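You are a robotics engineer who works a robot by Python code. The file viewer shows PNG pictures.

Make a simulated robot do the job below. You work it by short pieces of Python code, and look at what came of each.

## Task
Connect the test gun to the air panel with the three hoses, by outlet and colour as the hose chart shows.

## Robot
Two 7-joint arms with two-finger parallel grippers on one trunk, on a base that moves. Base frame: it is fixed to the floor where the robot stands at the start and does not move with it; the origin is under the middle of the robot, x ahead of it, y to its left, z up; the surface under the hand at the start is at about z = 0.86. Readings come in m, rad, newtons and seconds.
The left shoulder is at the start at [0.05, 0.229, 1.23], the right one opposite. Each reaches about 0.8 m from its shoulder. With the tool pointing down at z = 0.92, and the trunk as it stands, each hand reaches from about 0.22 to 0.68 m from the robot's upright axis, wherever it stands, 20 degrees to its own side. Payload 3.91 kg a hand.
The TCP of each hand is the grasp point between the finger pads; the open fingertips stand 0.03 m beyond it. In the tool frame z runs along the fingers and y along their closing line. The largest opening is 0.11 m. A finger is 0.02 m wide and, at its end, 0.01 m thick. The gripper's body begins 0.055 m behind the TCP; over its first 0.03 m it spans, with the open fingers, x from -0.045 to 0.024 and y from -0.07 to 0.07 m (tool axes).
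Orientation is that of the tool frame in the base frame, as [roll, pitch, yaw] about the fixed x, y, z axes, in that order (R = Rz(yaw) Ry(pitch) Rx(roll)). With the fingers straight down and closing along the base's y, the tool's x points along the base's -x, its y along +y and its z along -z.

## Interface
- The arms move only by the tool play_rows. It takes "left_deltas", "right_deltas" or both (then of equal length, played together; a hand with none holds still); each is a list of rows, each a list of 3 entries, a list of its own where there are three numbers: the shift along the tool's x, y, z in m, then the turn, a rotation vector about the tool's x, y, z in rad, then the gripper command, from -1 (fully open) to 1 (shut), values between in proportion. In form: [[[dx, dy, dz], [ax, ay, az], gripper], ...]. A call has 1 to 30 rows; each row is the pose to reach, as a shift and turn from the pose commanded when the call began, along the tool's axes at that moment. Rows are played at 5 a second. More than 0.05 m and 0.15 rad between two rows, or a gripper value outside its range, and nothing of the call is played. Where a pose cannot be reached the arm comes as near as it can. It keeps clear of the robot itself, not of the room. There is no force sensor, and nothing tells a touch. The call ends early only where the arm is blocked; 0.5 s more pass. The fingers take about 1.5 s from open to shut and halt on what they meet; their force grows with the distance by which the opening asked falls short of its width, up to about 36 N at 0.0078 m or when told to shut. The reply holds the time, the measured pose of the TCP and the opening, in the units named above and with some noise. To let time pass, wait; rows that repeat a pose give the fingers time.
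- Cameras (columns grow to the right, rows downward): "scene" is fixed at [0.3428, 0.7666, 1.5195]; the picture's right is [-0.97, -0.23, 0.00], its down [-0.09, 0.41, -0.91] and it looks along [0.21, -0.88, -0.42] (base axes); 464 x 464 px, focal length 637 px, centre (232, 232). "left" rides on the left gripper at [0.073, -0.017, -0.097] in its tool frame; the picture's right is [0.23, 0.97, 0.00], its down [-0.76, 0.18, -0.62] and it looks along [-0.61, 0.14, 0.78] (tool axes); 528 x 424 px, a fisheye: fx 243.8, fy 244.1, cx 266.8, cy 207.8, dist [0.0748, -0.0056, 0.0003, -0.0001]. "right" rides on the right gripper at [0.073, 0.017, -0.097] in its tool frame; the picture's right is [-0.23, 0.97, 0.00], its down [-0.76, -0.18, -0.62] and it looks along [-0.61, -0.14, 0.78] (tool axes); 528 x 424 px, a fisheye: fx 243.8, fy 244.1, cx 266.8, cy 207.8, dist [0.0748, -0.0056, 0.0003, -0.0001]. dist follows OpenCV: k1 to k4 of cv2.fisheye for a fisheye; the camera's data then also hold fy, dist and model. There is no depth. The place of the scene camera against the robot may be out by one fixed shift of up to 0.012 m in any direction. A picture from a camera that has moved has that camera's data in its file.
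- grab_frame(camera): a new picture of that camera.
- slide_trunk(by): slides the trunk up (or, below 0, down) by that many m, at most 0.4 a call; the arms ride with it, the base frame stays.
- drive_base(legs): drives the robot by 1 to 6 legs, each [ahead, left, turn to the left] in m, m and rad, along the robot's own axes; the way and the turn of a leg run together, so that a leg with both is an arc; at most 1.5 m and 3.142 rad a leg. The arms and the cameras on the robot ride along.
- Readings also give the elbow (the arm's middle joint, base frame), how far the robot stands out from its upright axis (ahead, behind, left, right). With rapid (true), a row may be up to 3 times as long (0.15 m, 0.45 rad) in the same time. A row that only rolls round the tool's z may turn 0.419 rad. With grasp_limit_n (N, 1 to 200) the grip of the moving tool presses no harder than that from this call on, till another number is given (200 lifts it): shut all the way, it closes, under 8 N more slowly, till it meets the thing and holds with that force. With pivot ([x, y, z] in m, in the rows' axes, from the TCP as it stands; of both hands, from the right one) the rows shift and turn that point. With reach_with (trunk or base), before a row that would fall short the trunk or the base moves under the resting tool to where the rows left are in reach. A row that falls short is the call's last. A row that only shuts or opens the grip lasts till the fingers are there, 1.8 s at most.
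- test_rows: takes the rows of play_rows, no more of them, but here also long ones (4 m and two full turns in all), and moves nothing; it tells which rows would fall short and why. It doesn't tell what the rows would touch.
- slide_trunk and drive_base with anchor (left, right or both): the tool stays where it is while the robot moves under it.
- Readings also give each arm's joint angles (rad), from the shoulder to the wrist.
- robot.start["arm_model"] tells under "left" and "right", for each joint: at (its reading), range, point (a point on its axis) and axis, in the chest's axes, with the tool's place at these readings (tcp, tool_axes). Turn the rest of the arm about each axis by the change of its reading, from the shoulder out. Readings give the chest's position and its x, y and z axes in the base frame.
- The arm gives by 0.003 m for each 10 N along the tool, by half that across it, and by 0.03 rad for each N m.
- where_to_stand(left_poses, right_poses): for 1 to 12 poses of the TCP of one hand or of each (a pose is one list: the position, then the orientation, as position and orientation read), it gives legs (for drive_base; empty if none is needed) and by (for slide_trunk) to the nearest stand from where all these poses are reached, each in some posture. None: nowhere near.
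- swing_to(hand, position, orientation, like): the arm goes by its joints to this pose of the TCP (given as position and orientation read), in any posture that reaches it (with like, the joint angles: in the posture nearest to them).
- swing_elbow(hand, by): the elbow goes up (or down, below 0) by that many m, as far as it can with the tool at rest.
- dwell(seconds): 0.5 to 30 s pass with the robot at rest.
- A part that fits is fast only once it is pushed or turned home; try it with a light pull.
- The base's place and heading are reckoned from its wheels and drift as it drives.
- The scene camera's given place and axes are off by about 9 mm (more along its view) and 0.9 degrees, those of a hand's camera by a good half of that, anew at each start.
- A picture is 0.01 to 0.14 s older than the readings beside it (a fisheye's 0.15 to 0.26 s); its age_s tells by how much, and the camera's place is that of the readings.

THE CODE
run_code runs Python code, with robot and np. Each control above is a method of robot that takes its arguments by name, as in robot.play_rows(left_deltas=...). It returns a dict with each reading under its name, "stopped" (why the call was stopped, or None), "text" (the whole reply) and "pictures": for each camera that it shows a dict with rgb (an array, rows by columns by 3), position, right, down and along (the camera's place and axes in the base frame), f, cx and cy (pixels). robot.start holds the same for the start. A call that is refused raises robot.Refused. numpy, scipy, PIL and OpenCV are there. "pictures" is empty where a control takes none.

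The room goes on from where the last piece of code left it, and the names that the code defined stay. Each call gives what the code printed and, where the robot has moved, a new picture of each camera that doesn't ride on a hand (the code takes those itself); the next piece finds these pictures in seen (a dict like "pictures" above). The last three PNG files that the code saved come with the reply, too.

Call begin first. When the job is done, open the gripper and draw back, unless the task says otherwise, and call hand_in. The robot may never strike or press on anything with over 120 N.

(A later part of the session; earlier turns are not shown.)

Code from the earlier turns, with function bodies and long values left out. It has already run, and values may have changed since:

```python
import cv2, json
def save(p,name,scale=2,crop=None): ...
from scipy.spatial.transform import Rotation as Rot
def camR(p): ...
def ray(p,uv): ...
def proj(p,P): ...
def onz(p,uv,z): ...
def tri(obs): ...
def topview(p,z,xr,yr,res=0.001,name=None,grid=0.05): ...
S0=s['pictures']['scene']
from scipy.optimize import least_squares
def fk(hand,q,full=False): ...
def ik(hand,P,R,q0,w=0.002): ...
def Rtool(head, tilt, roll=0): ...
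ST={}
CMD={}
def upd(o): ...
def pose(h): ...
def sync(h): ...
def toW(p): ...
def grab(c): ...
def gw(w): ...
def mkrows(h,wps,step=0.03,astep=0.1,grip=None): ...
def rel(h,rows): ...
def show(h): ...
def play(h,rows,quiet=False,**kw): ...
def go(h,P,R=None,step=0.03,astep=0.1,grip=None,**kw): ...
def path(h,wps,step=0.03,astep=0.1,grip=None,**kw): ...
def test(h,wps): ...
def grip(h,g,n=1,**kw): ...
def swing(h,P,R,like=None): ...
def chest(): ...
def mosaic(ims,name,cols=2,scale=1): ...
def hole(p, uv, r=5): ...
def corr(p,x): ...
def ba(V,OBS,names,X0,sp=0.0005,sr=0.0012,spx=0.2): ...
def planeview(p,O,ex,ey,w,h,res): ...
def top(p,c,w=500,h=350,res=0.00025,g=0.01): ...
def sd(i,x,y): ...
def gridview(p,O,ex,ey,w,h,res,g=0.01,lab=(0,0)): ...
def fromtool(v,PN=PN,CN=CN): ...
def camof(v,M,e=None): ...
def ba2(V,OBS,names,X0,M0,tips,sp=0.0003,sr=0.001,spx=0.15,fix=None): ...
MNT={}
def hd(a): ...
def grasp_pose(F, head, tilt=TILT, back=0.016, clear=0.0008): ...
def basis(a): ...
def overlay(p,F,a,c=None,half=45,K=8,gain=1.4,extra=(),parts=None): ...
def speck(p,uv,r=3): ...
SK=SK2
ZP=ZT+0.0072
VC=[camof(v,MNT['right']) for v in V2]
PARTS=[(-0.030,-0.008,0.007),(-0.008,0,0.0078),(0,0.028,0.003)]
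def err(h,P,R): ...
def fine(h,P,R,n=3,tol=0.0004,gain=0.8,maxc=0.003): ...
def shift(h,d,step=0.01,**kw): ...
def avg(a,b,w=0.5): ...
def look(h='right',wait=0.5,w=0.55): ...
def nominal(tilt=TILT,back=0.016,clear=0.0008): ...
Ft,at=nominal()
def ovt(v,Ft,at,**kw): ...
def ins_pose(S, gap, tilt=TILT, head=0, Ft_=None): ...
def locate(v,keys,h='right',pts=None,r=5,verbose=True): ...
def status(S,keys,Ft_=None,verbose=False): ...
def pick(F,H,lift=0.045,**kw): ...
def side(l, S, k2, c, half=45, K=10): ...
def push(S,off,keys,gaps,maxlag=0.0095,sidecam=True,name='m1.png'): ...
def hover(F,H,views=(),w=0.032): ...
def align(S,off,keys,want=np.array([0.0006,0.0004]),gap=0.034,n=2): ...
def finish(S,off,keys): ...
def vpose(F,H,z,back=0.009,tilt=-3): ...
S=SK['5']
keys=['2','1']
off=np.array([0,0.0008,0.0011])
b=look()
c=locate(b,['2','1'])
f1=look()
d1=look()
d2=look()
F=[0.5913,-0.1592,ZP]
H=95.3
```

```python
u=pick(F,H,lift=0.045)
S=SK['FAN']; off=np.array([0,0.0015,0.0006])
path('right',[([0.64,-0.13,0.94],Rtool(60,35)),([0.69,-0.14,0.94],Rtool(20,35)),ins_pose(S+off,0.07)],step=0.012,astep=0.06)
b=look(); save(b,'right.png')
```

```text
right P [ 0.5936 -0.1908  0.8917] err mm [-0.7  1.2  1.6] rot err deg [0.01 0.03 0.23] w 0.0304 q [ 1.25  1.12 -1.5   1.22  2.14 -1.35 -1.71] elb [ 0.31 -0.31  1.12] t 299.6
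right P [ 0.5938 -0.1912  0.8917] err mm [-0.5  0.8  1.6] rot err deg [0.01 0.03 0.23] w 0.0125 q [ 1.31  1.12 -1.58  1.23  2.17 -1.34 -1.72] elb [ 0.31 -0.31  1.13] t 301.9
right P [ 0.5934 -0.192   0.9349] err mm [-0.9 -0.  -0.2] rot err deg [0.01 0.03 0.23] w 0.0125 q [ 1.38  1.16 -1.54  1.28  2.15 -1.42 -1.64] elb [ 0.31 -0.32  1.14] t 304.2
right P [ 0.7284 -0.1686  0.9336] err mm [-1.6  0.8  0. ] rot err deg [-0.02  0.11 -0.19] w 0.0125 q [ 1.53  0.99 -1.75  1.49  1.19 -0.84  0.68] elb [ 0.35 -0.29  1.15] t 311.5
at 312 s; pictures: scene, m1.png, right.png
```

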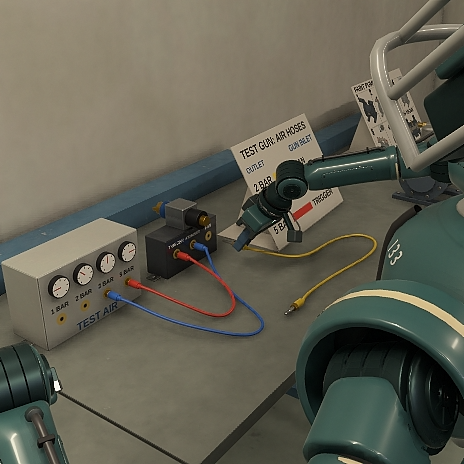

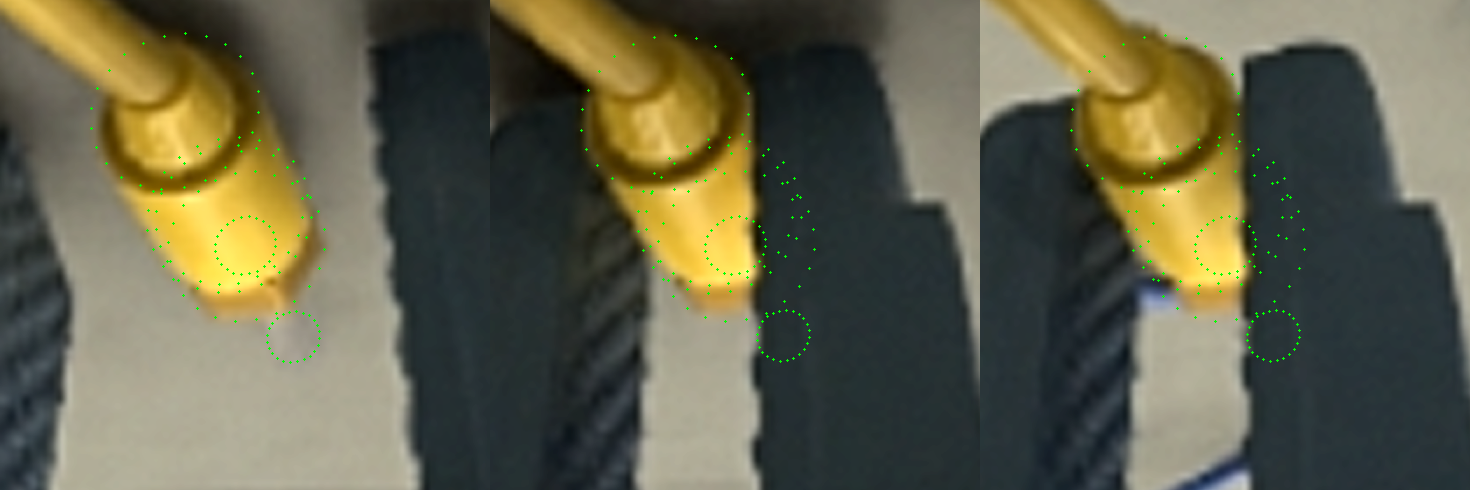

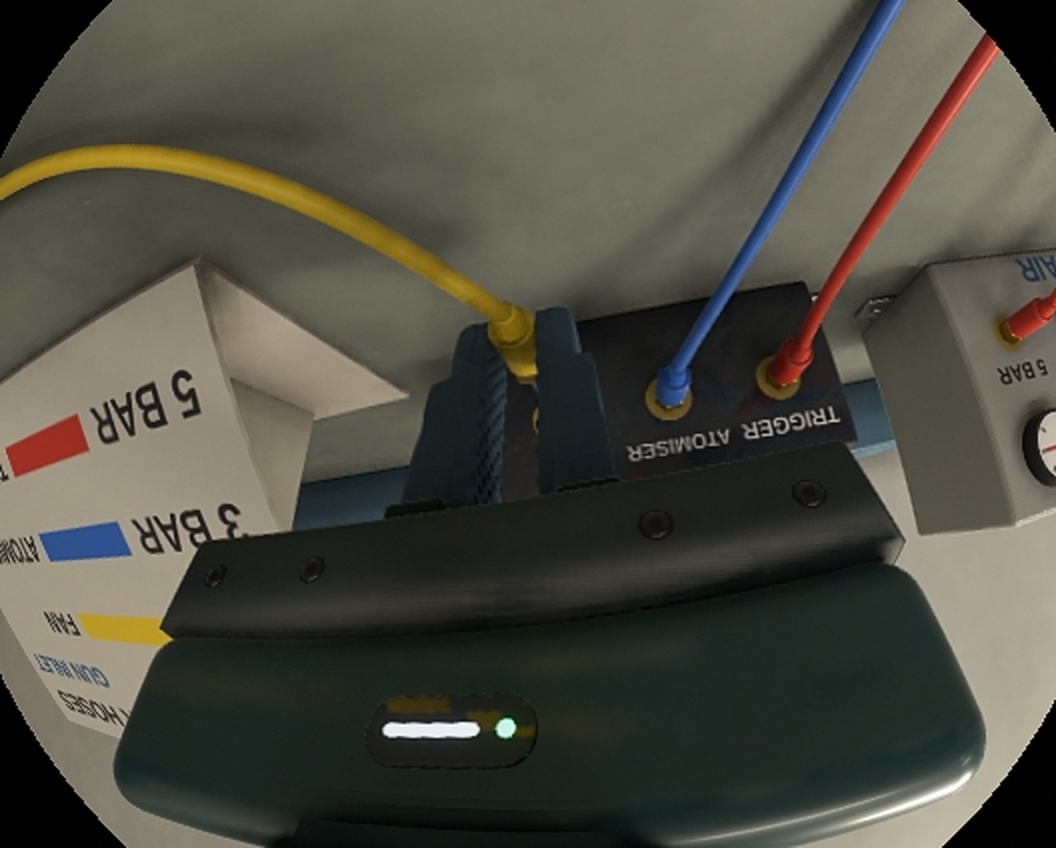

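```python
REF=locate(VC[5],['FAN','ATO','TRI','5'])
REF2=locate(VC[4],['FAN','TRI','5'])
NF=0.8338
SK['tA']=np.array([NF,-0.112,0.9315]); SK['tT']=np.array([NF,-0.063,0.9315])
def patch(v,X,w,h,res=0.0002): return planeview(v,X,[0,-1,0],[0,0,-1],w,h,res).astype(np.float32).mean(2)
def match(v,k,ref=None):
    ref=REF if ref is None else ref
    T=patch(ref,SK[k],170,60); I=patch(v,SK[k],170+80,60+80)
    r=cv2.matchTemplate(I,T,cv2.TM_CCOEFF_NORMED); iy,ix=np.unravel_index(r.argmax(),r.shape)
    return proj(v,SK[k]+np.array([0,-(ix-40)*0.0002,-(iy-40)*0.0002])),r.max()
def detect(c,k): return match(c,k)[0] if k[0]=='t' else hole(c,proj(c,SK[k]))
def status(S,keys,Ft_=None):
    f=Ft if Ft_ is None else Ft_
    b=look(w=0.0); c=b
    for it in range(2):
        obs=[(k,detect(c,k)) for k in (keys[:1] if it==0 else keys)]
        def f_(e):
            cc=camof(b,MNT['right'],e); return np.r_[np.ravel([(proj(cc,SK[k])-uv)/0.2 for k,uv in obs]),e[:3]/0.0012,e[3:]/0.003]
        o=least_squares(f_,np.zeros(6),x_scale=0.001); P,R=b['tool']; P=P+o.x[:3]; R=Rot.from_rotvec(o.x[3:]).as_matrix()@R
        c=camof(dict(b,tool=(P,R)),MNT['right'])
    Pc,Rc=CMD['right']; Pr,Rr=b['read']
    print('cmd',np.round((Pc+Rc@f-S)*1000,1),'seen',np.round((P+R@f-S)*1000,1),'read',np.round((Pr+Rr@f-S)*1000,1),'rot',np.round(np.degrees(Rot.from_matrix(R@Rc.T).as_rotvec()),2),'w',ST['right_gripper_width'],'res %.2f'%(np.abs(o.fun[:-6]).max()*0.2),[round(float(match(c,k)[1]),2) for k in keys if k[0]=='t'])
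    return c
keys=['tT','tA']
go('right',*ins_pose(S+off,0.036),step=0.008)
c=status(S,keys); save(c,'right.png')
mosaic([gridview(v,[NF,-0.116,0.9095],[0,-1,0],[0,0,-1],700,350,0.00025) for v in(REF,c)],'m1.png',1,1.4)
save(ovt(c,Ft,at,half=35,K=10),'m2.png',1)
```

```text
locate corr mm [-0.33 -0.52  0.33] deg [-0.07 -0.01  0.03] res [ 0.    0.   -0.03 -0.    0.01  0.03  0.01 -0.03]
locate corr mm [-0.01  0.22  0.4 ] deg [ 0.05 -0.02  0.  ] res [-0.   -0.02 -0.    0.02  0.01  0.  ]
right P [ 0.7622 -0.1694  0.9331] err mm [-1.8  0.  -0.5] rot err deg [-0.03  0.16 -0.14] w 0.0125 q [ 1.51  0.89 -1.73  1.31  1.27 -0.83  0.57] elb [ 0.38 -0.27  1.15] t 316.4
cmd [-36.    1.5   0.6] seen [-37.7   1.1   0.2] read [-37.9   1.4   0. ] rot [-0.02  0.16 -0.16] w 0.0125 res 0.01 [0.91, 0.88]
at 317 s; pictures: scene, right.png, m1.png, m2.png
```

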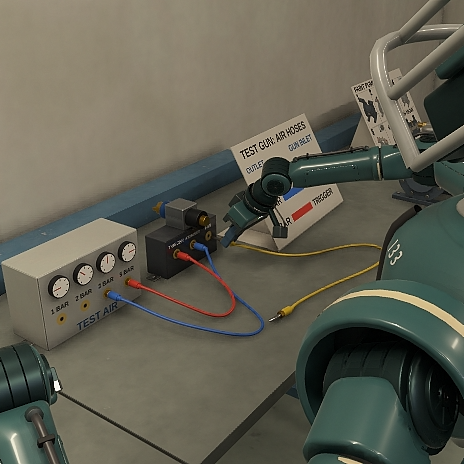

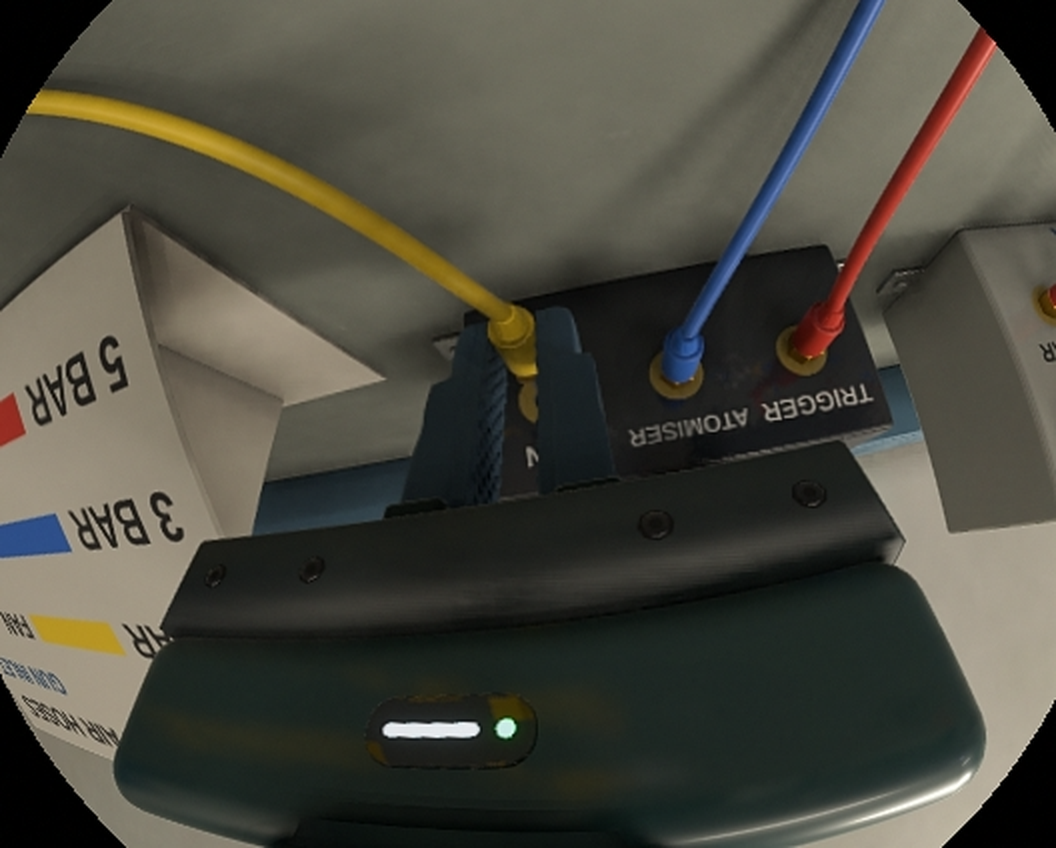

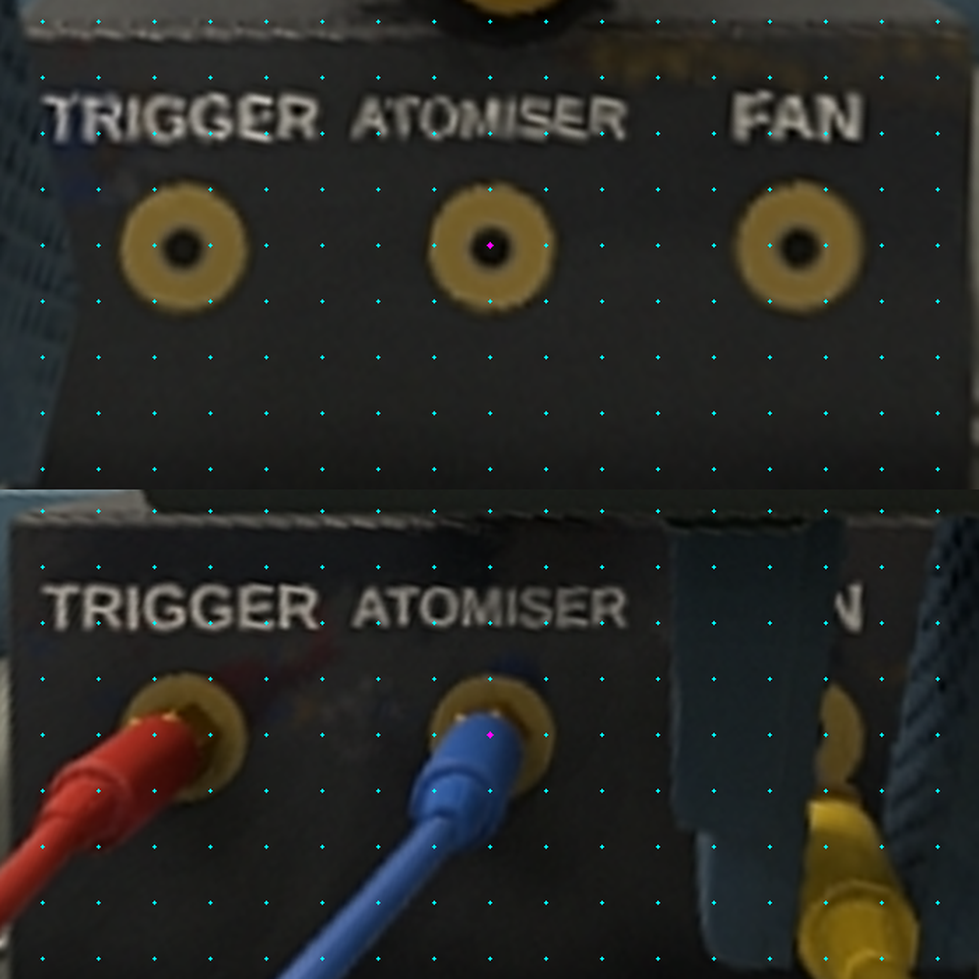

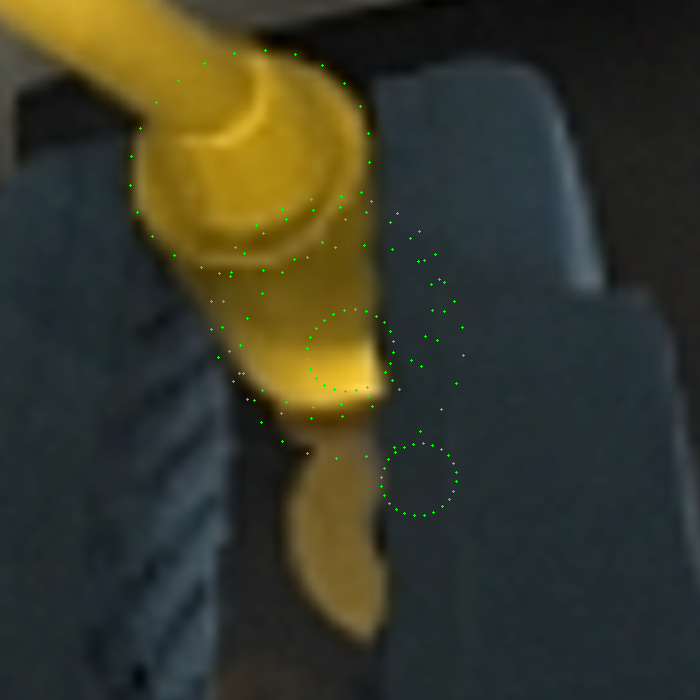

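```python
off=np.array([0,0.0012,0.0008])
c=push(S,off,keys,(0.033,0.024,0.014,0.006,0.0,-0.004,-0.006,-0.008),sidecam=False,maxlag=0.010)
```

```text
cmd [-33.    1.2   0.8] seen [-34.    1.3   0.2] read [-33.9   2.   -0.4] rot [ 0.06  0.15 -0.16] w 0.0125 res 0.09 [0.9, 0.87]
cmd [-24.    1.2   0.8] seen [-24.6   0.4  -0.7] read [-24.8   1.2  -0.3] rot [-0.04  0.34 -0.28] w 0.0125 res 0.02 [0.9, 0.85]
cmd [-14.    1.2   0.8] seen [-17.7  -0.1  -0.6] read [-18.5   0.6  -0.2] rot [-0.06  0.46 -0.39] w 0.0125 res 0.10 [0.9, 0.86]
cmd [-6.   1.2  0.8] seen [-10.8   0.1  -0.6] read [-10.8   0.4  -0.2] rot [-0.05  0.74 -0.41] w 0.0125 res 0.09 [0.9, 0.84]
cmd [0.  1.2 0.8] seen [-5.6  0.  -0.4] read [-6.2 -0.  -0.6] rot [-0.16  0.85 -0.33] w 0.0125 res 0.04 [0.89, 0.84]
cmd [4.  1.2 0.8] seen [-1.9  0.2 -0.4] read [-2.   1.8 -0.2] rot [-0.08  0.91 -0.42] w 0.0125 res 0.04 [0.89, 0.83]
cmd [6.  1.2 0.8] seen [ 0.   0.  -0.6] read [ 0.8 -0.3 -0.6] rot [ 0.02  0.91 -0.39] w 0.0125 res 0.08 [0.89, 0.84]
cmd [8.  1.2 0.8] seen [ 0.3 -0.2 -0.3] read [-0.1  0.7 -0. ] rot [-0.09  1.14 -0.14] w 0.0125 res 0.02 [0.89, 0.83]
at 331 s; pictures: scene
```

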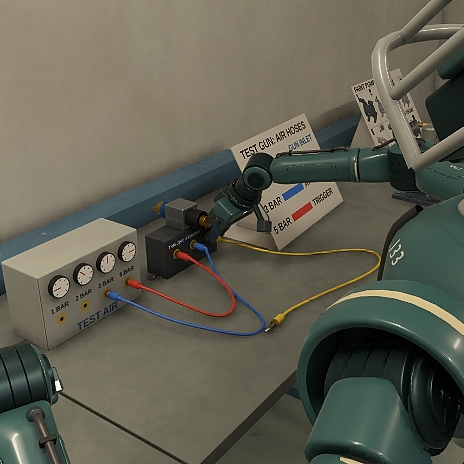

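```python
off=np.array([0,0.0008,0.0003])
c=push(S,off,keys,(-0.0095,),sidecam=False,maxlag=0.011)
finish(S,off,keys)
go('right',[0.56,-0.06,1.02],Rtool(0,0),grip=-1.0)
d1=look(); save(d1,'right.png')
save(top(d1,[0.58,-0.06,ZP],1000,700,res=0.0004,g=0.02),'m2.png',1)
```

```text
cmd [9.5 0.8 0.3] seen [ 0.8  0.  -0.5] read [-0.1  0.8 -0. ] rot [-0.01  1.14 -0.08] w 0.0125 res 0.10 [0.89, 0.84]
cmd [-1.   0.8  0.3] seen [ 0.6 -0.  -0.7] read [-0.1  0.5 -0.3] rot [-0.04 -0.06 -0.24] w 0.0125 res 0.05 [0.89, 0.85]
cmd [-4.   0.8  0.3] seen [-0.1 -0.1 -0.6] read [-0.3  0.4 -0.5] rot [ 0.02 -0.24 -0.4 ] w 0.0125 res 0.01 [0.89, 0.84]
cmd [5.  0.8 0.3] seen [ 0.4  0.1 -0.4] read [-0.3  0.4 -0.2] rot [ 0.02  0.62 -0.26] w 0.0125 res 0.04 [0.89, 0.84]
right P [ 0.7248 -0.1691  1.0027] err mm [-1.2  1.  -0.6] rot err deg [-0.12  0.16  0.02] w 0.0296 q [ 1.63  1.03 -1.69  1.54  1.26 -0.98  0.62] elb [ 0.34 -0.3   1.18] t 346.1
right P [ 0.5593 -0.0596  1.0204] err mm [-0.7  0.4  0.4] rot err deg [-0.03 -0.06 -0.07] w 0.11 q [ 1.71  0.96 -1.63  1.88  1.66 -1.6   0.92] elb [ 0.36 -0.28  1.2 ] t 348.1
at 349 s; pictures: scene, m1.png, right.png, m2.png
```

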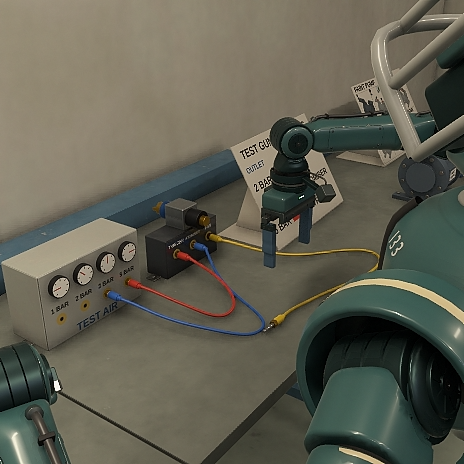

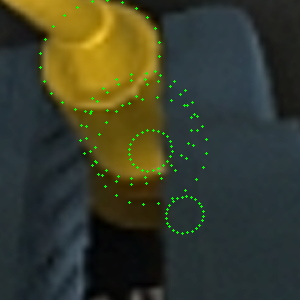

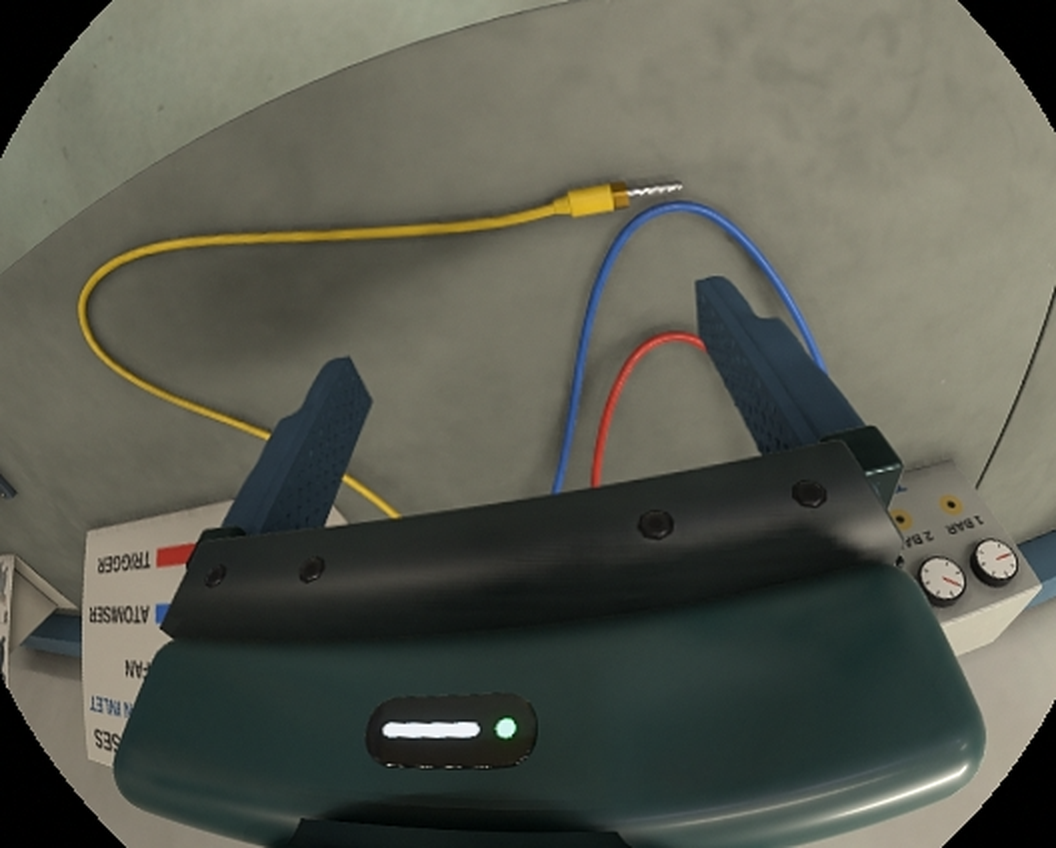

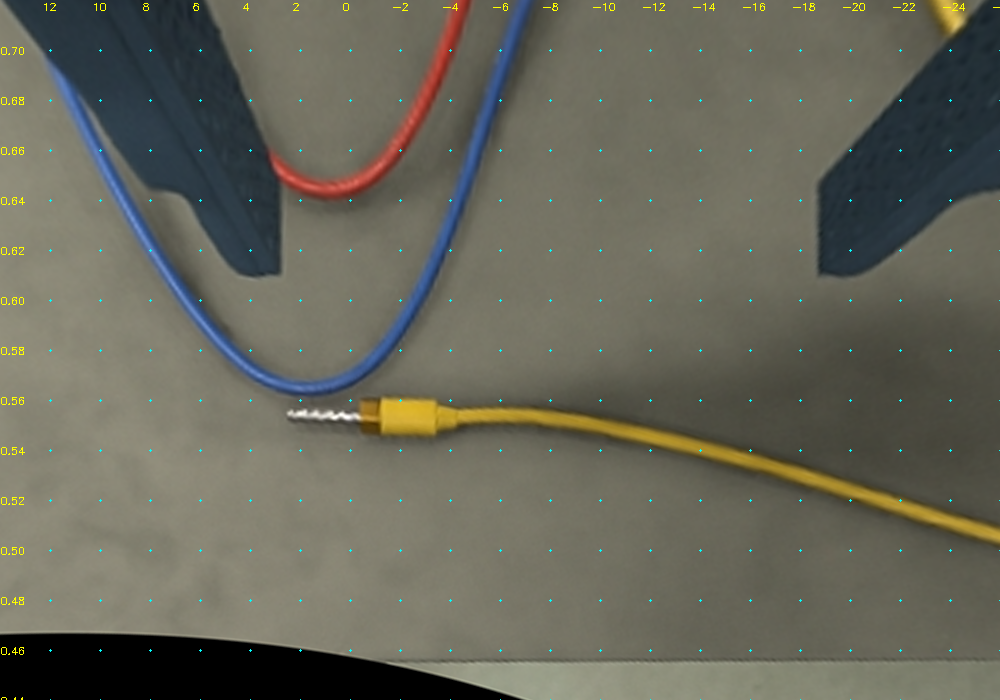

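```python
F=[0.5537,-0.0040,ZP]; H=89
go('right',[0.554,-0.04,0.97],Rtool(89,33),grip=gw(0.026))
d2=look()
e1=hover(F,H,(d1,d2),w=0.026)
```

```text
right P [ 0.553  -0.0395  0.9694] err mm [-1.   0.5 -0.6] rot err deg [-0.06 -0.17  0.1 ] w 0.0255 q [ 1.38  1.16 -1.48  1.85  1.94 -1.15 -0.98] elb [ 0.31 -0.32  1.15] t 355.3
every row is in reach
right P [ 0.5529 -0.0364  0.9092] err mm [-0.3  0.5 -0.9] rot err deg [-0.11 -0.03 -0.04] w 0.0255 q [ 1.3   1.14 -1.58  1.8   1.95 -1.01 -1.09] elb [ 0.31 -0.31  1.13] t 358.7
at 360 s; pictures: scene, m1.png
```

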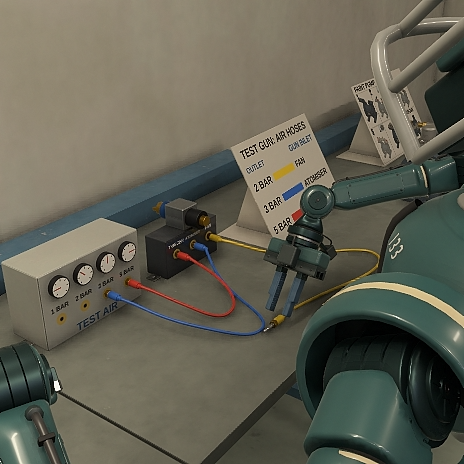

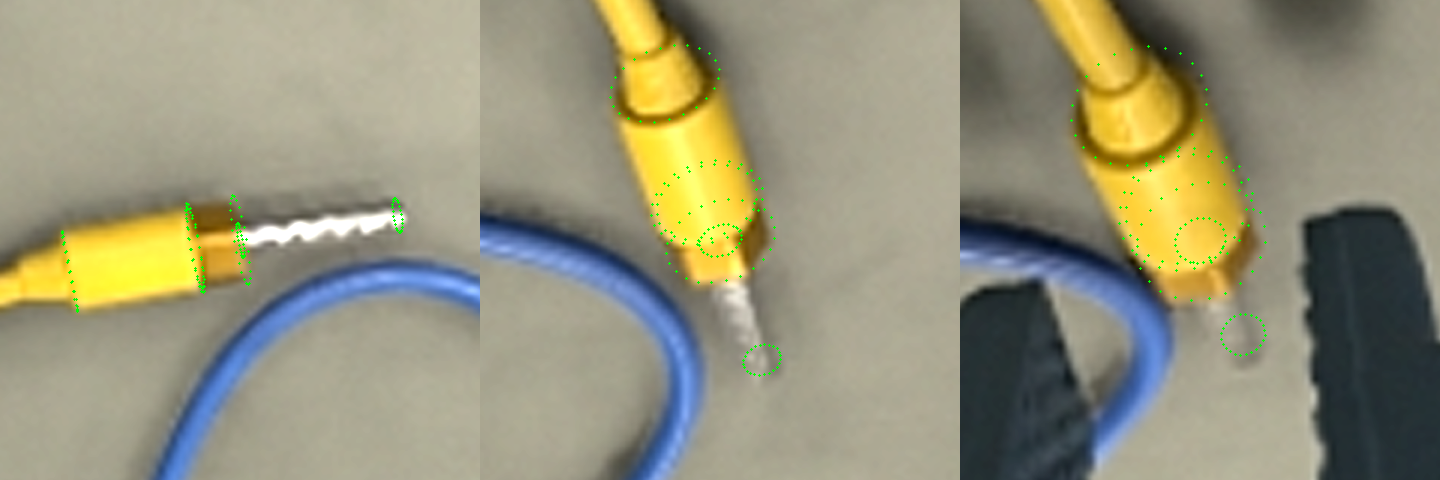

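```python
F=[0.5541,-0.0038,ZP]
u=pick(F,H,lift=0.05)
S=SK['2']; off=np.array([0,0.0008,0.0006])
wps=[([0.56,0.10,0.95],Rtool(75,35)),([0.62,0.18,0.95],Rtool(40,35)),([0.69,0.197,0.945],Rtool(10,35)),ins_pose(S+off,0.07)]
test('right',wps+[ins_pose(S+off,-0.01)])
```

```text
right P [ 0.5516 -0.0356  0.8898] err mm [-2.   1.1 -0.3] rot err deg [-0.11 -0.03 -0.04] w 0.0255 q [ 1.26  1.12 -1.58  1.78  1.93 -0.97 -1.11] elb [ 0.31 -0.31  1.13] t 363.5
right P [ 0.552  -0.0358  0.8898] err mm [-1.6  0.9 -0.3] rot err deg [-0.11  0.03 -0.11] w 0.0123 q [ 1.26  1.12 -1.58  1.78  1.94 -0.98 -1.11] elb [ 0.31 -0.31  1.13] t 366.3
right P [ 0.5533 -0.0361  0.9403] err mm [-0.2  0.6  0.2] rot err deg [-0.11  0.03 -0.11] w 0.0123 q [ 1.34  1.15 -1.52  1.83  1.96 -1.08 -1.04] elb [ 0.31 -0.32  1.14] t 368.2
every row is in reach
at 369 s; pictures: scene, m1.png
```

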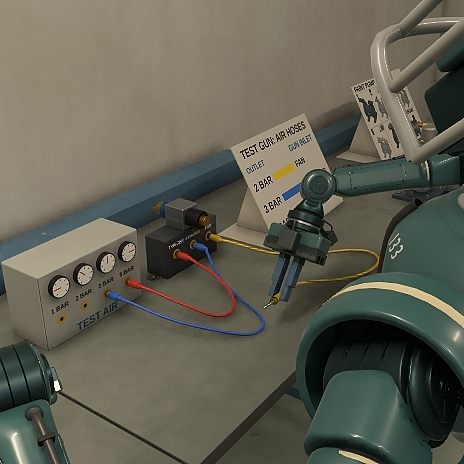

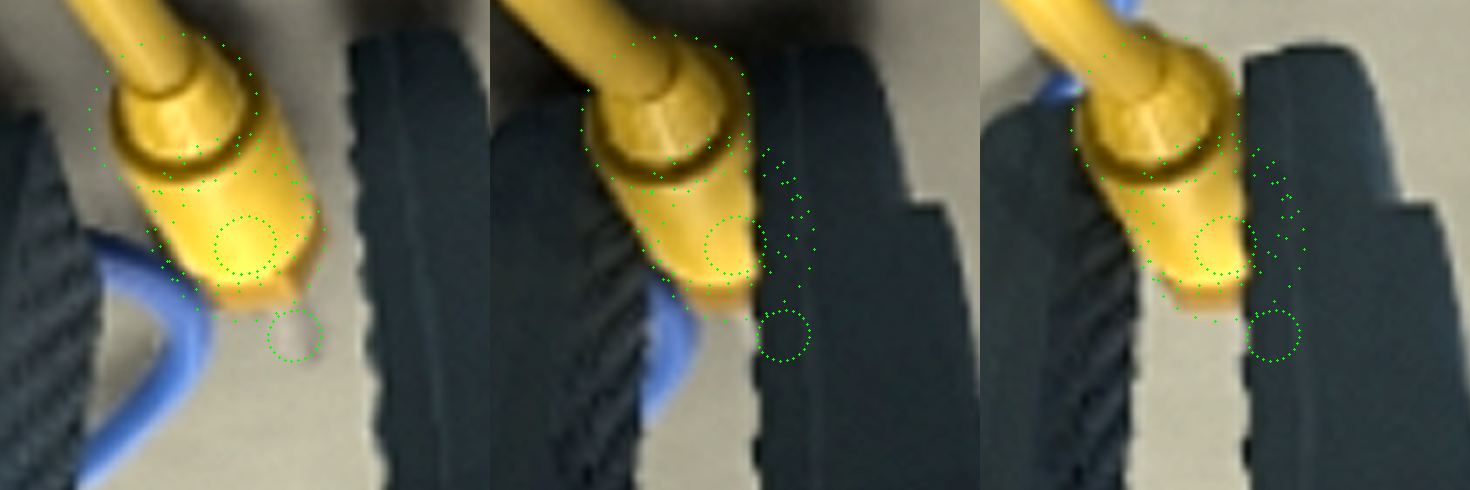

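```python
path('right',wps,step=0.012,astep=0.06)
go('right',*ins_pose(S+off,0.036),step=0.008)
keys=['1']
c=status(S,keys); save(c,'right.png'); save(ovt(c,Ft,at,half=35,K=10),'m2.png',1)
```

```text
right P [0.7284 0.1975 0.9326] err mm [-1.5  0.1 -0.4] rot err deg [-0.03 -0.07  0.14] w 0.0123 q [ 1.38  0.13 -1.57  1.25  0.83 -1.25  1.24] elb [ 0.47 -0.06  1.12] t 376.8
right P [0.7629 0.1973 0.9318] err mm [-1.  -0.2 -1.2] rot err deg [-0.03 -0.07  0.26] w 0.0123 q [ 1.39  0.06 -1.57  1.05  0.87 -1.17  1.13] elb [ 0.47 -0.04  1.12] t 378.2
cmd [-36.    0.8   0.6] seen [-37.2   1.   -0.3] read [-37.2   1.1  -0.5] rot [-0.03 -0.07  0.25] w 0.0123 res 0.00 []
at 379 s; pictures: scene, right.png, m2.png
```

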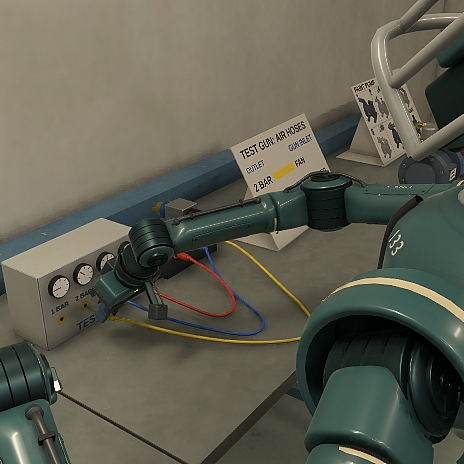

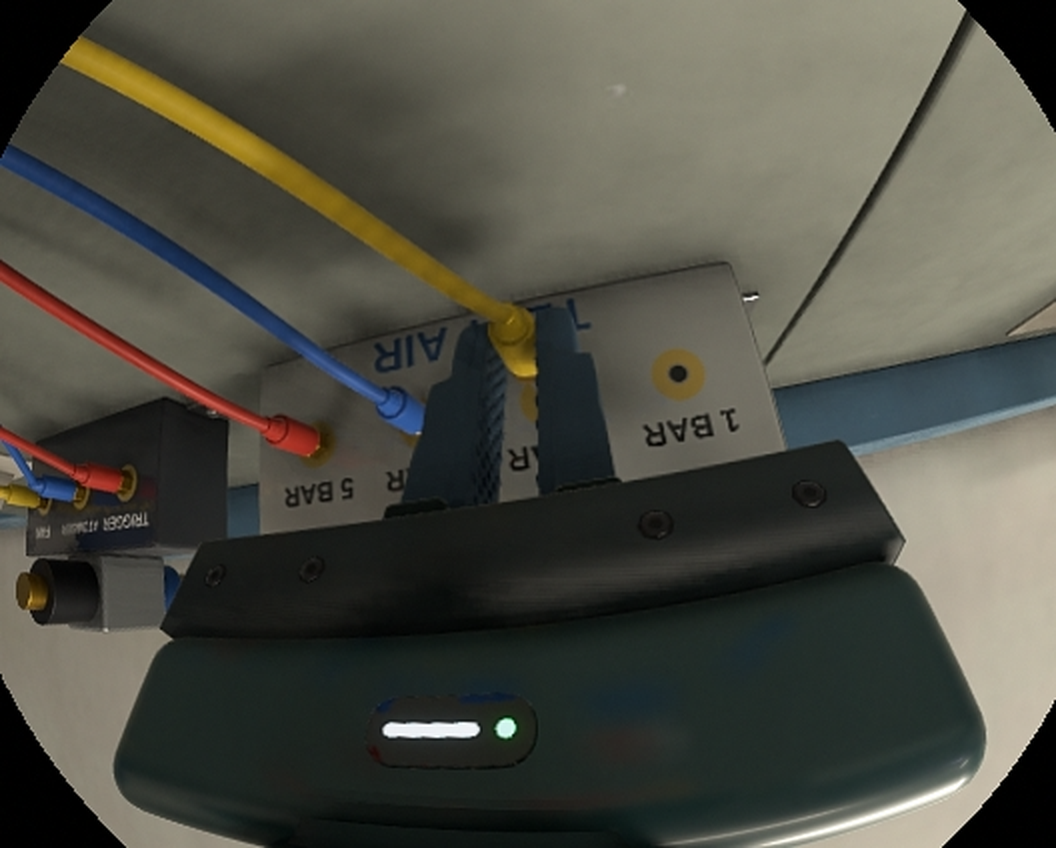

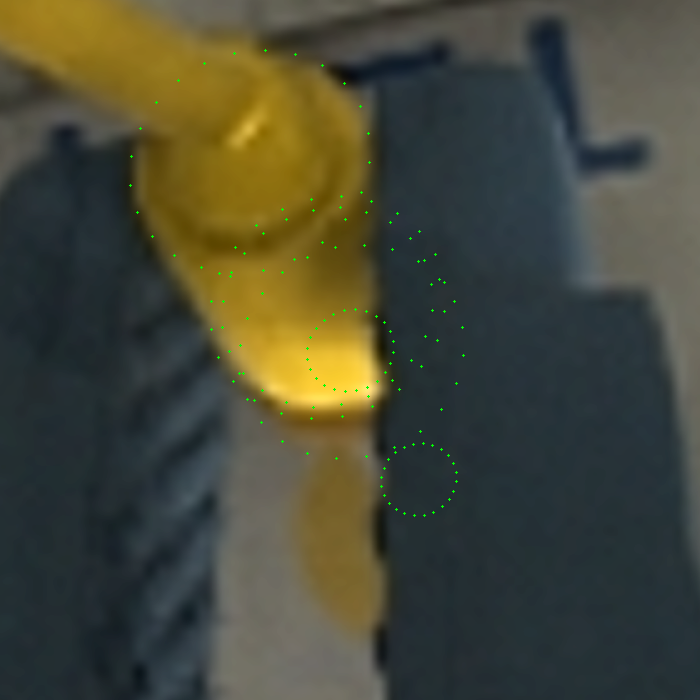

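```python
off=np.array([0,0.0007,0.0008])
c=push(S,off,keys,(0.033,0.024,0.014,0.006,0.0,-0.004,-0.006,-0.008),sidecam=False,maxlag=0.010)
```

```text
cmd [-33.    0.7   0.8] seen [-34.    1.9   0.2] read [-34.    2.8   0.6] rot [-0.04 -0.06  0.24] w 0.0123 res 0.02 []
cmd [-24.    0.7   0.8] seen [-24.9   0.6  -0.6] read [-24.6  -0.4  -0.3] rot [-0.12  0.06 -0.13] w 0.0123 res 0.02 []
cmd [-14.    0.7   0.8] seen [-16.5   0.4  -0.5] read [-16.3   0.2  -0.1] rot [ 0.02  0.4  -0.15] w 0.0123 res 0.01 []
cmd [-6.   0.7  0.8] seen [-10.4   0.7  -0.7] read [-9.9  0.1  0.2] rot [-0.13  0.76 -0.19] w 0.0123 res 0.02 []
cmd [0.  0.7 0.8] seen [-5.7  0.6 -0.4] read [-5.7  1.2 -0. ] rot [-0.13  0.69 -0.22] w 0.0123 res 0.01 []
cmd [4.  0.7 0.8] seen [ 0.2  0.9 -1.1] read [ 0.   1.1 -1.4] rot [ 0.03  0.79 -0.05] w 0.0123 res 0.01 []
cmd [6.  0.7 0.8] seen [-0.2  0.6 -0.3] read [0.  0.6 0.2] rot [-0.08  0.8  -0.11] w 0.0123 res 0.01 []
cmd [8.  0.7 0.8] seen [-0.2  0.7 -0.2] read [0.1 0.5 0.3] rot [-0.22  0.98 -0.32] w 0.0123 res 0.01 []
at 389 s; pictures: scene
```

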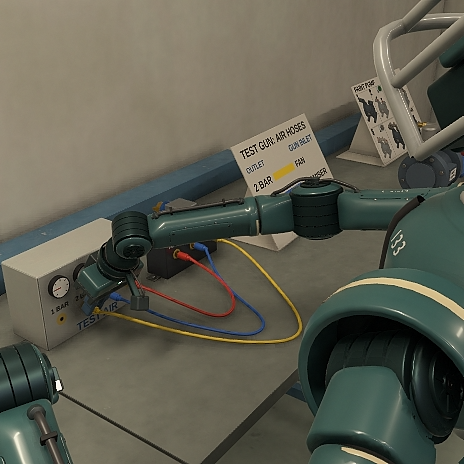

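```python
off=np.array([0,0.0007,0.0003])
finish(S,off,keys)
go('right',[0.70,0.14,1.02],Rtool(0,10),grip=-1.0)
test('right',[([0.70,0.14,1.03],Rtool(90,0)),([0.71,0.14,1.0],Rtool(180,-3)),([0.69,-0.10,1.0],Rtool(180,-3))])
path('right',[([0.70,0.14,1.03],Rtool(90,0)),([0.71,0.14,1.02],Rtool(178,-12))])
h1=look()
go('right',[0.70,-0.10,1.02],Rtool(178,-12))
h2=look()
mosaic([h1['rgb'],h2['rgb']],'m2.png',2,1.4)
mosaic([top(h1,[0.815,0.1415,0.909],800,300,res=0.00022),top(h2,[0.815,-0.116,0.909],800,300,res=0.00022)],'m1.png',1,1.6)
```

```text
cmd [-1.   0.7  0.3] seen [-0.6  0.4 -0.3] read [-0.5  0.5  0.1] rot [ 0.07 -0.    0.22] w 0.0123 res 0.01 []
cmd [-4.   0.7  0.3] seen [-0.7  0.4 -0.3] read [-0.6  0.3  0. ] rot [ 0.02 -0.23  0.07] w 0.0123 res 0.01 []
cmd [5.  0.7 0.3] seen [-0.7  0.5 -0.1] read [-0.5  0.4  0.3] rot [-0.17  0.57 -0.24] w 0.0123 res 0.01 []
right P [0.7258 0.1968 1.0027] err mm [-0.1 -0.5 -0. ] rot err deg [ 0.12 -0.01  0.08] w 0.0298 q [ 1.49  0.15 -1.52  1.32  0.91 -1.35  1.22] elb [ 0.48 -0.07  1.15] t 396.9
right P [0.6987 0.1387 1.0205] err mm [-1.3 -1.3  0.5] rot err deg [ 0.26  0.14 -0.02] w 0.1099 q [ 1.51  0.22 -1.37  1.17  1.31 -1.61  0.92] elb [ 0.48 -0.09  1.16] t 398.4
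right hand would fall short: row 4, 5 (row 4: joint 6, 7 at its end (1 is at the shoulder); short by 0.001 m and 0.559 rad; another posture of the arm reaches the last pose; with reach_with the robot looks for a place from which the rows are in reach)
right P [0.7083 0.1406 1.0198] err mm [-1.7  0.6 -0.2] rot err deg [-0.14  0.09  0.27] w 0.1099 q [ 1.54  0.21 -1.44  1.15  1.32 -1.56 -2.19] elb [ 0.47 -0.09  1.18] t 405.6
right P [ 0.6993 -0.0988  1.0208] err mm [-0.7  1.2  0.8] rot err deg [-0.03  0.08  0.24] w 0.1099 q [ 1.47  0.78 -1.34  1.38  1.35 -1.54 -2.53] elb [ 0.4  -0.24  1.17] t 408.4
at 409 s; pictures: scene, m2.png, m1.png
```

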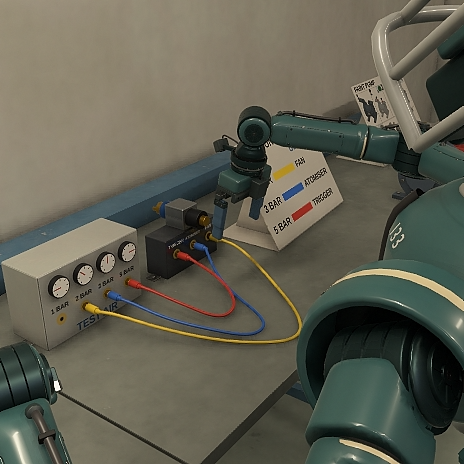

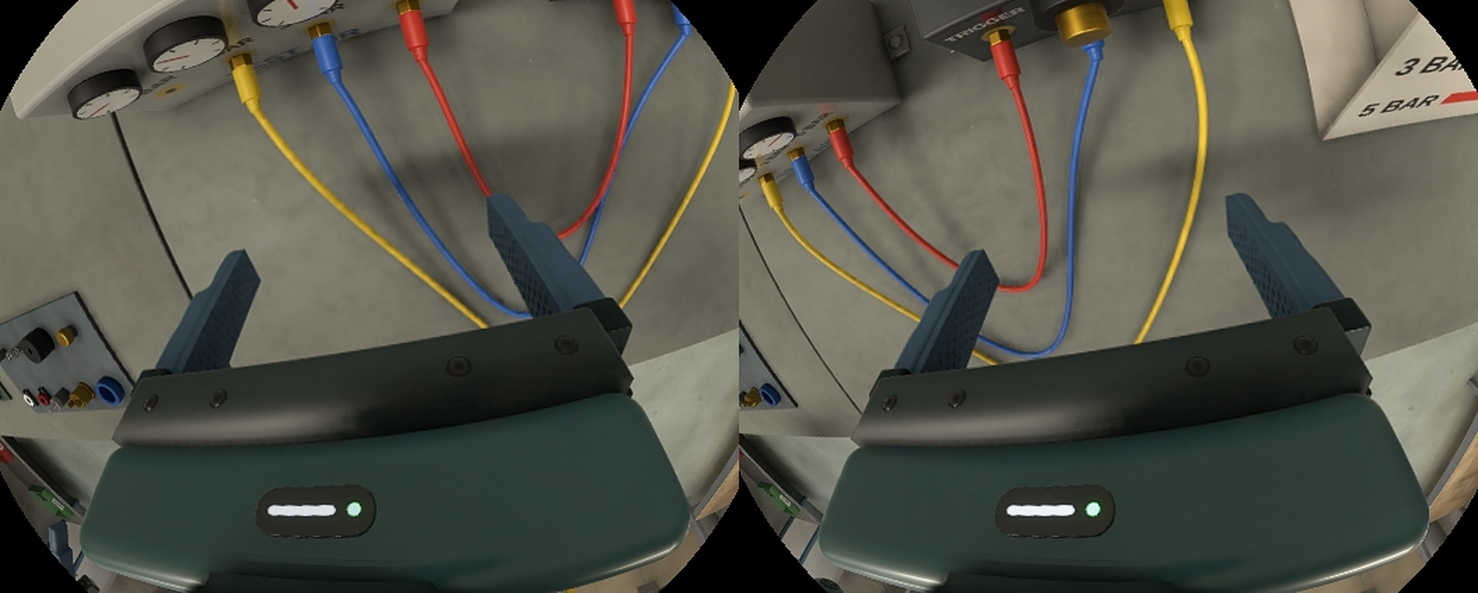

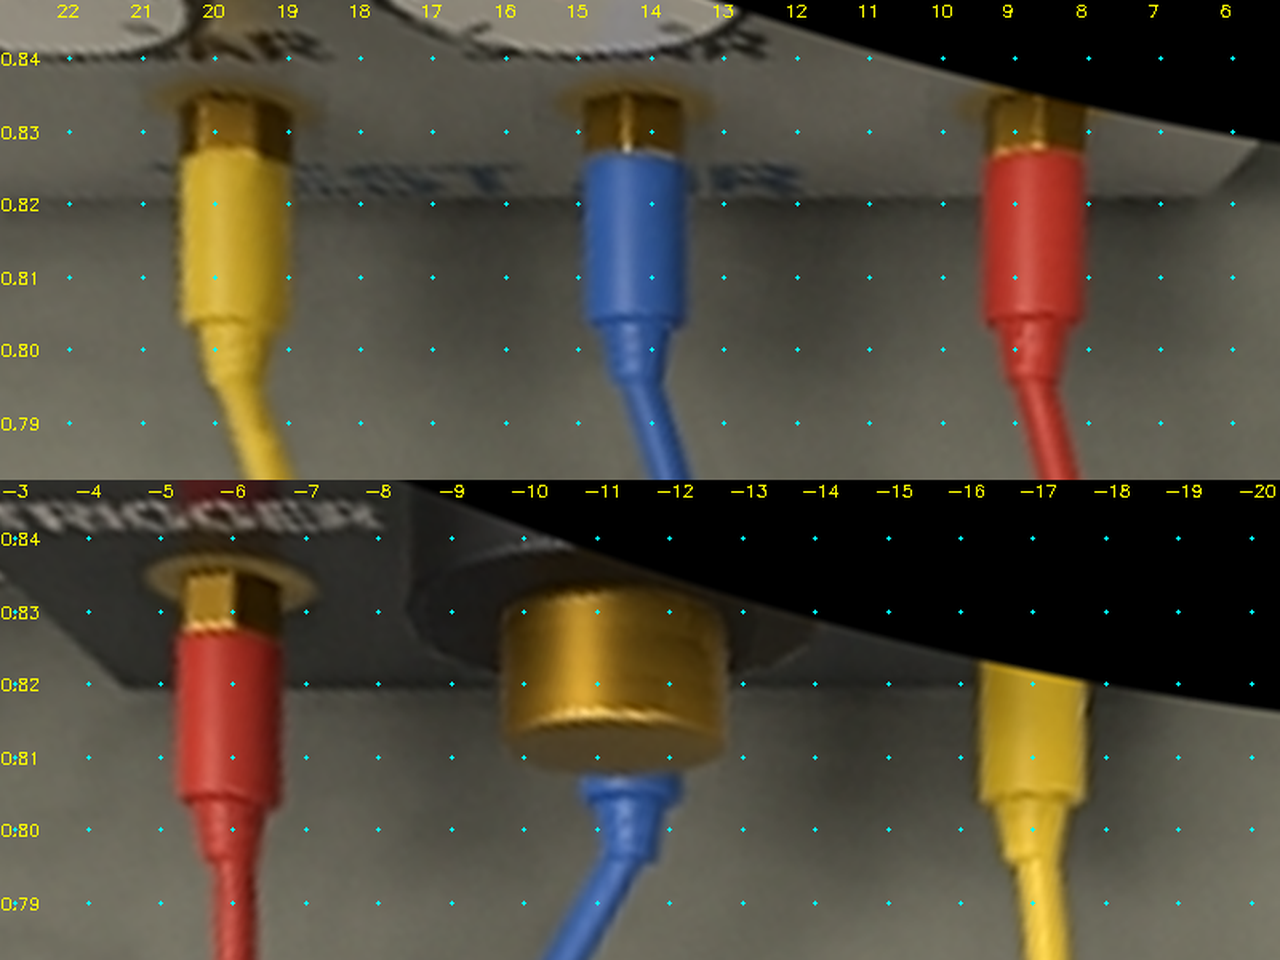

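```python
path('right',[([0.60,-0.12,1.10],Rtool(120,0)),([0.52,-0.17,1.14],Rtool(50,5)),([0.48,-0.2,1.16],Rtool(0,15))])
upd(robot.dwell(seconds=3))
sc=grab('scene'); fin=look(); save(fin,'right.png')
mosaic([S0['rgb'][100:440,:400],sc['rgb'][100:440,:400]],'m1.png',2,1.9)
show('right');show('left')
```

```text
right P [ 0.4786 -0.1986  1.1606] err mm [-1.4  1.4  0.6] rot err deg [-0.03  0.16 -0.02] w 0.1099 q [ 1.56  1.47 -0.98  2.07  1.7  -1.86  0.61] elb [ 0.22 -0.35  1.19] t 416.3
right P [ 0.4795 -0.1986  1.161 ] err mm [-0.5  1.4  1. ] rot err deg [-0.02  0.05 -0.02] w 0.1099 q [ 1.56  1.47 -0.98  2.07  1.7  -1.86  0.61] elb [ 0.21 -0.35  1.2 ] t 419.8
left P [0.5386 0.5792 1.0811] err mm [-1.4 -0.8  1.1] rot err deg [ 0.12 -0.06  0.04] w 0.1099 q [-0.48  1.19  0.77  2.19  1.42 -1.1   0.02] elb [0.14 0.71 1.09] t 419.8
at 420 s; pictures: scene, right.png, m1.png
```

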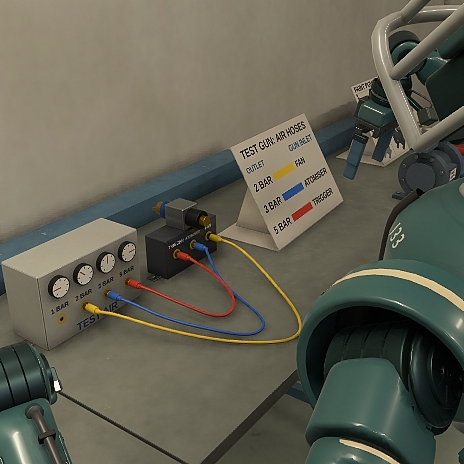

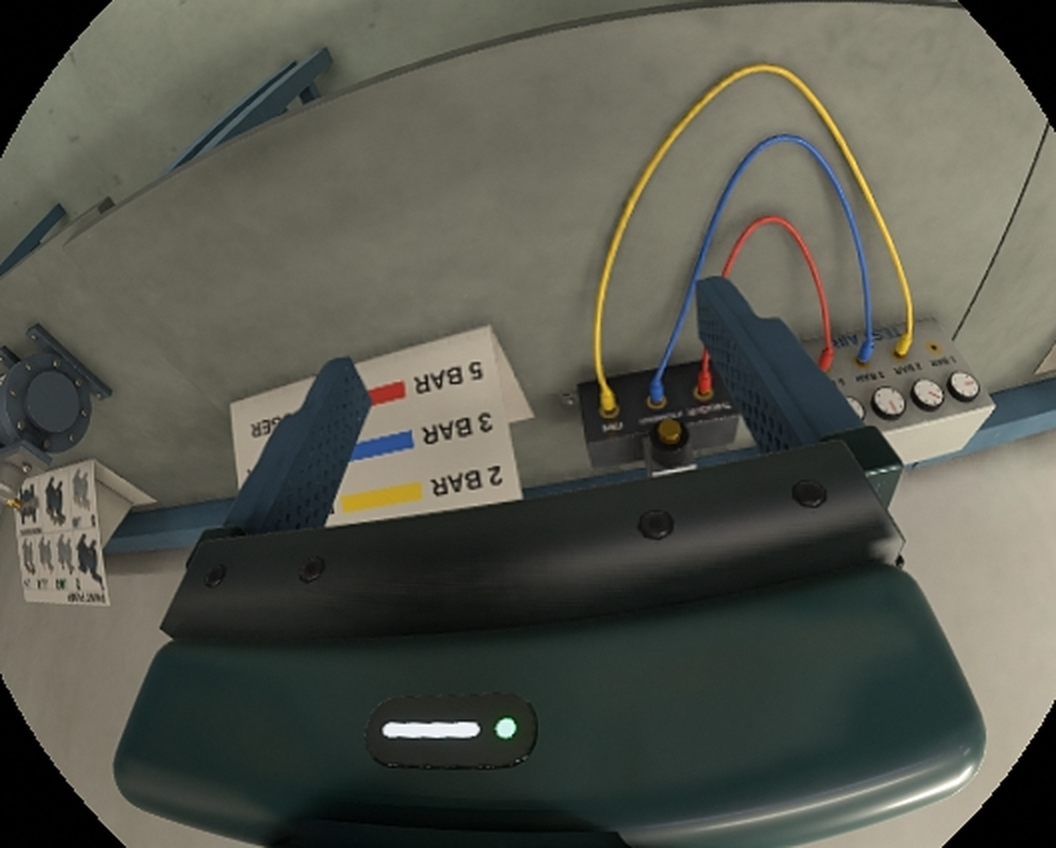

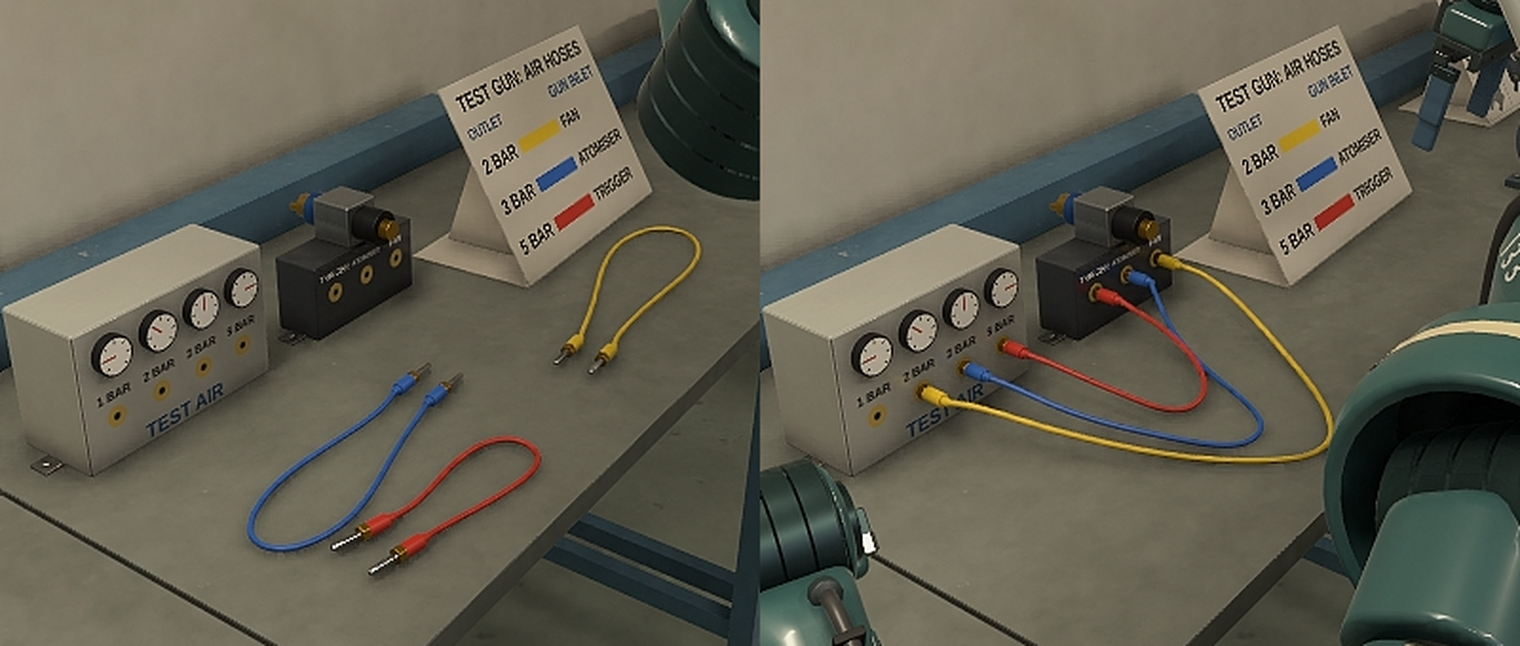

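Request:
hand_in()

```text
Handed in.
```

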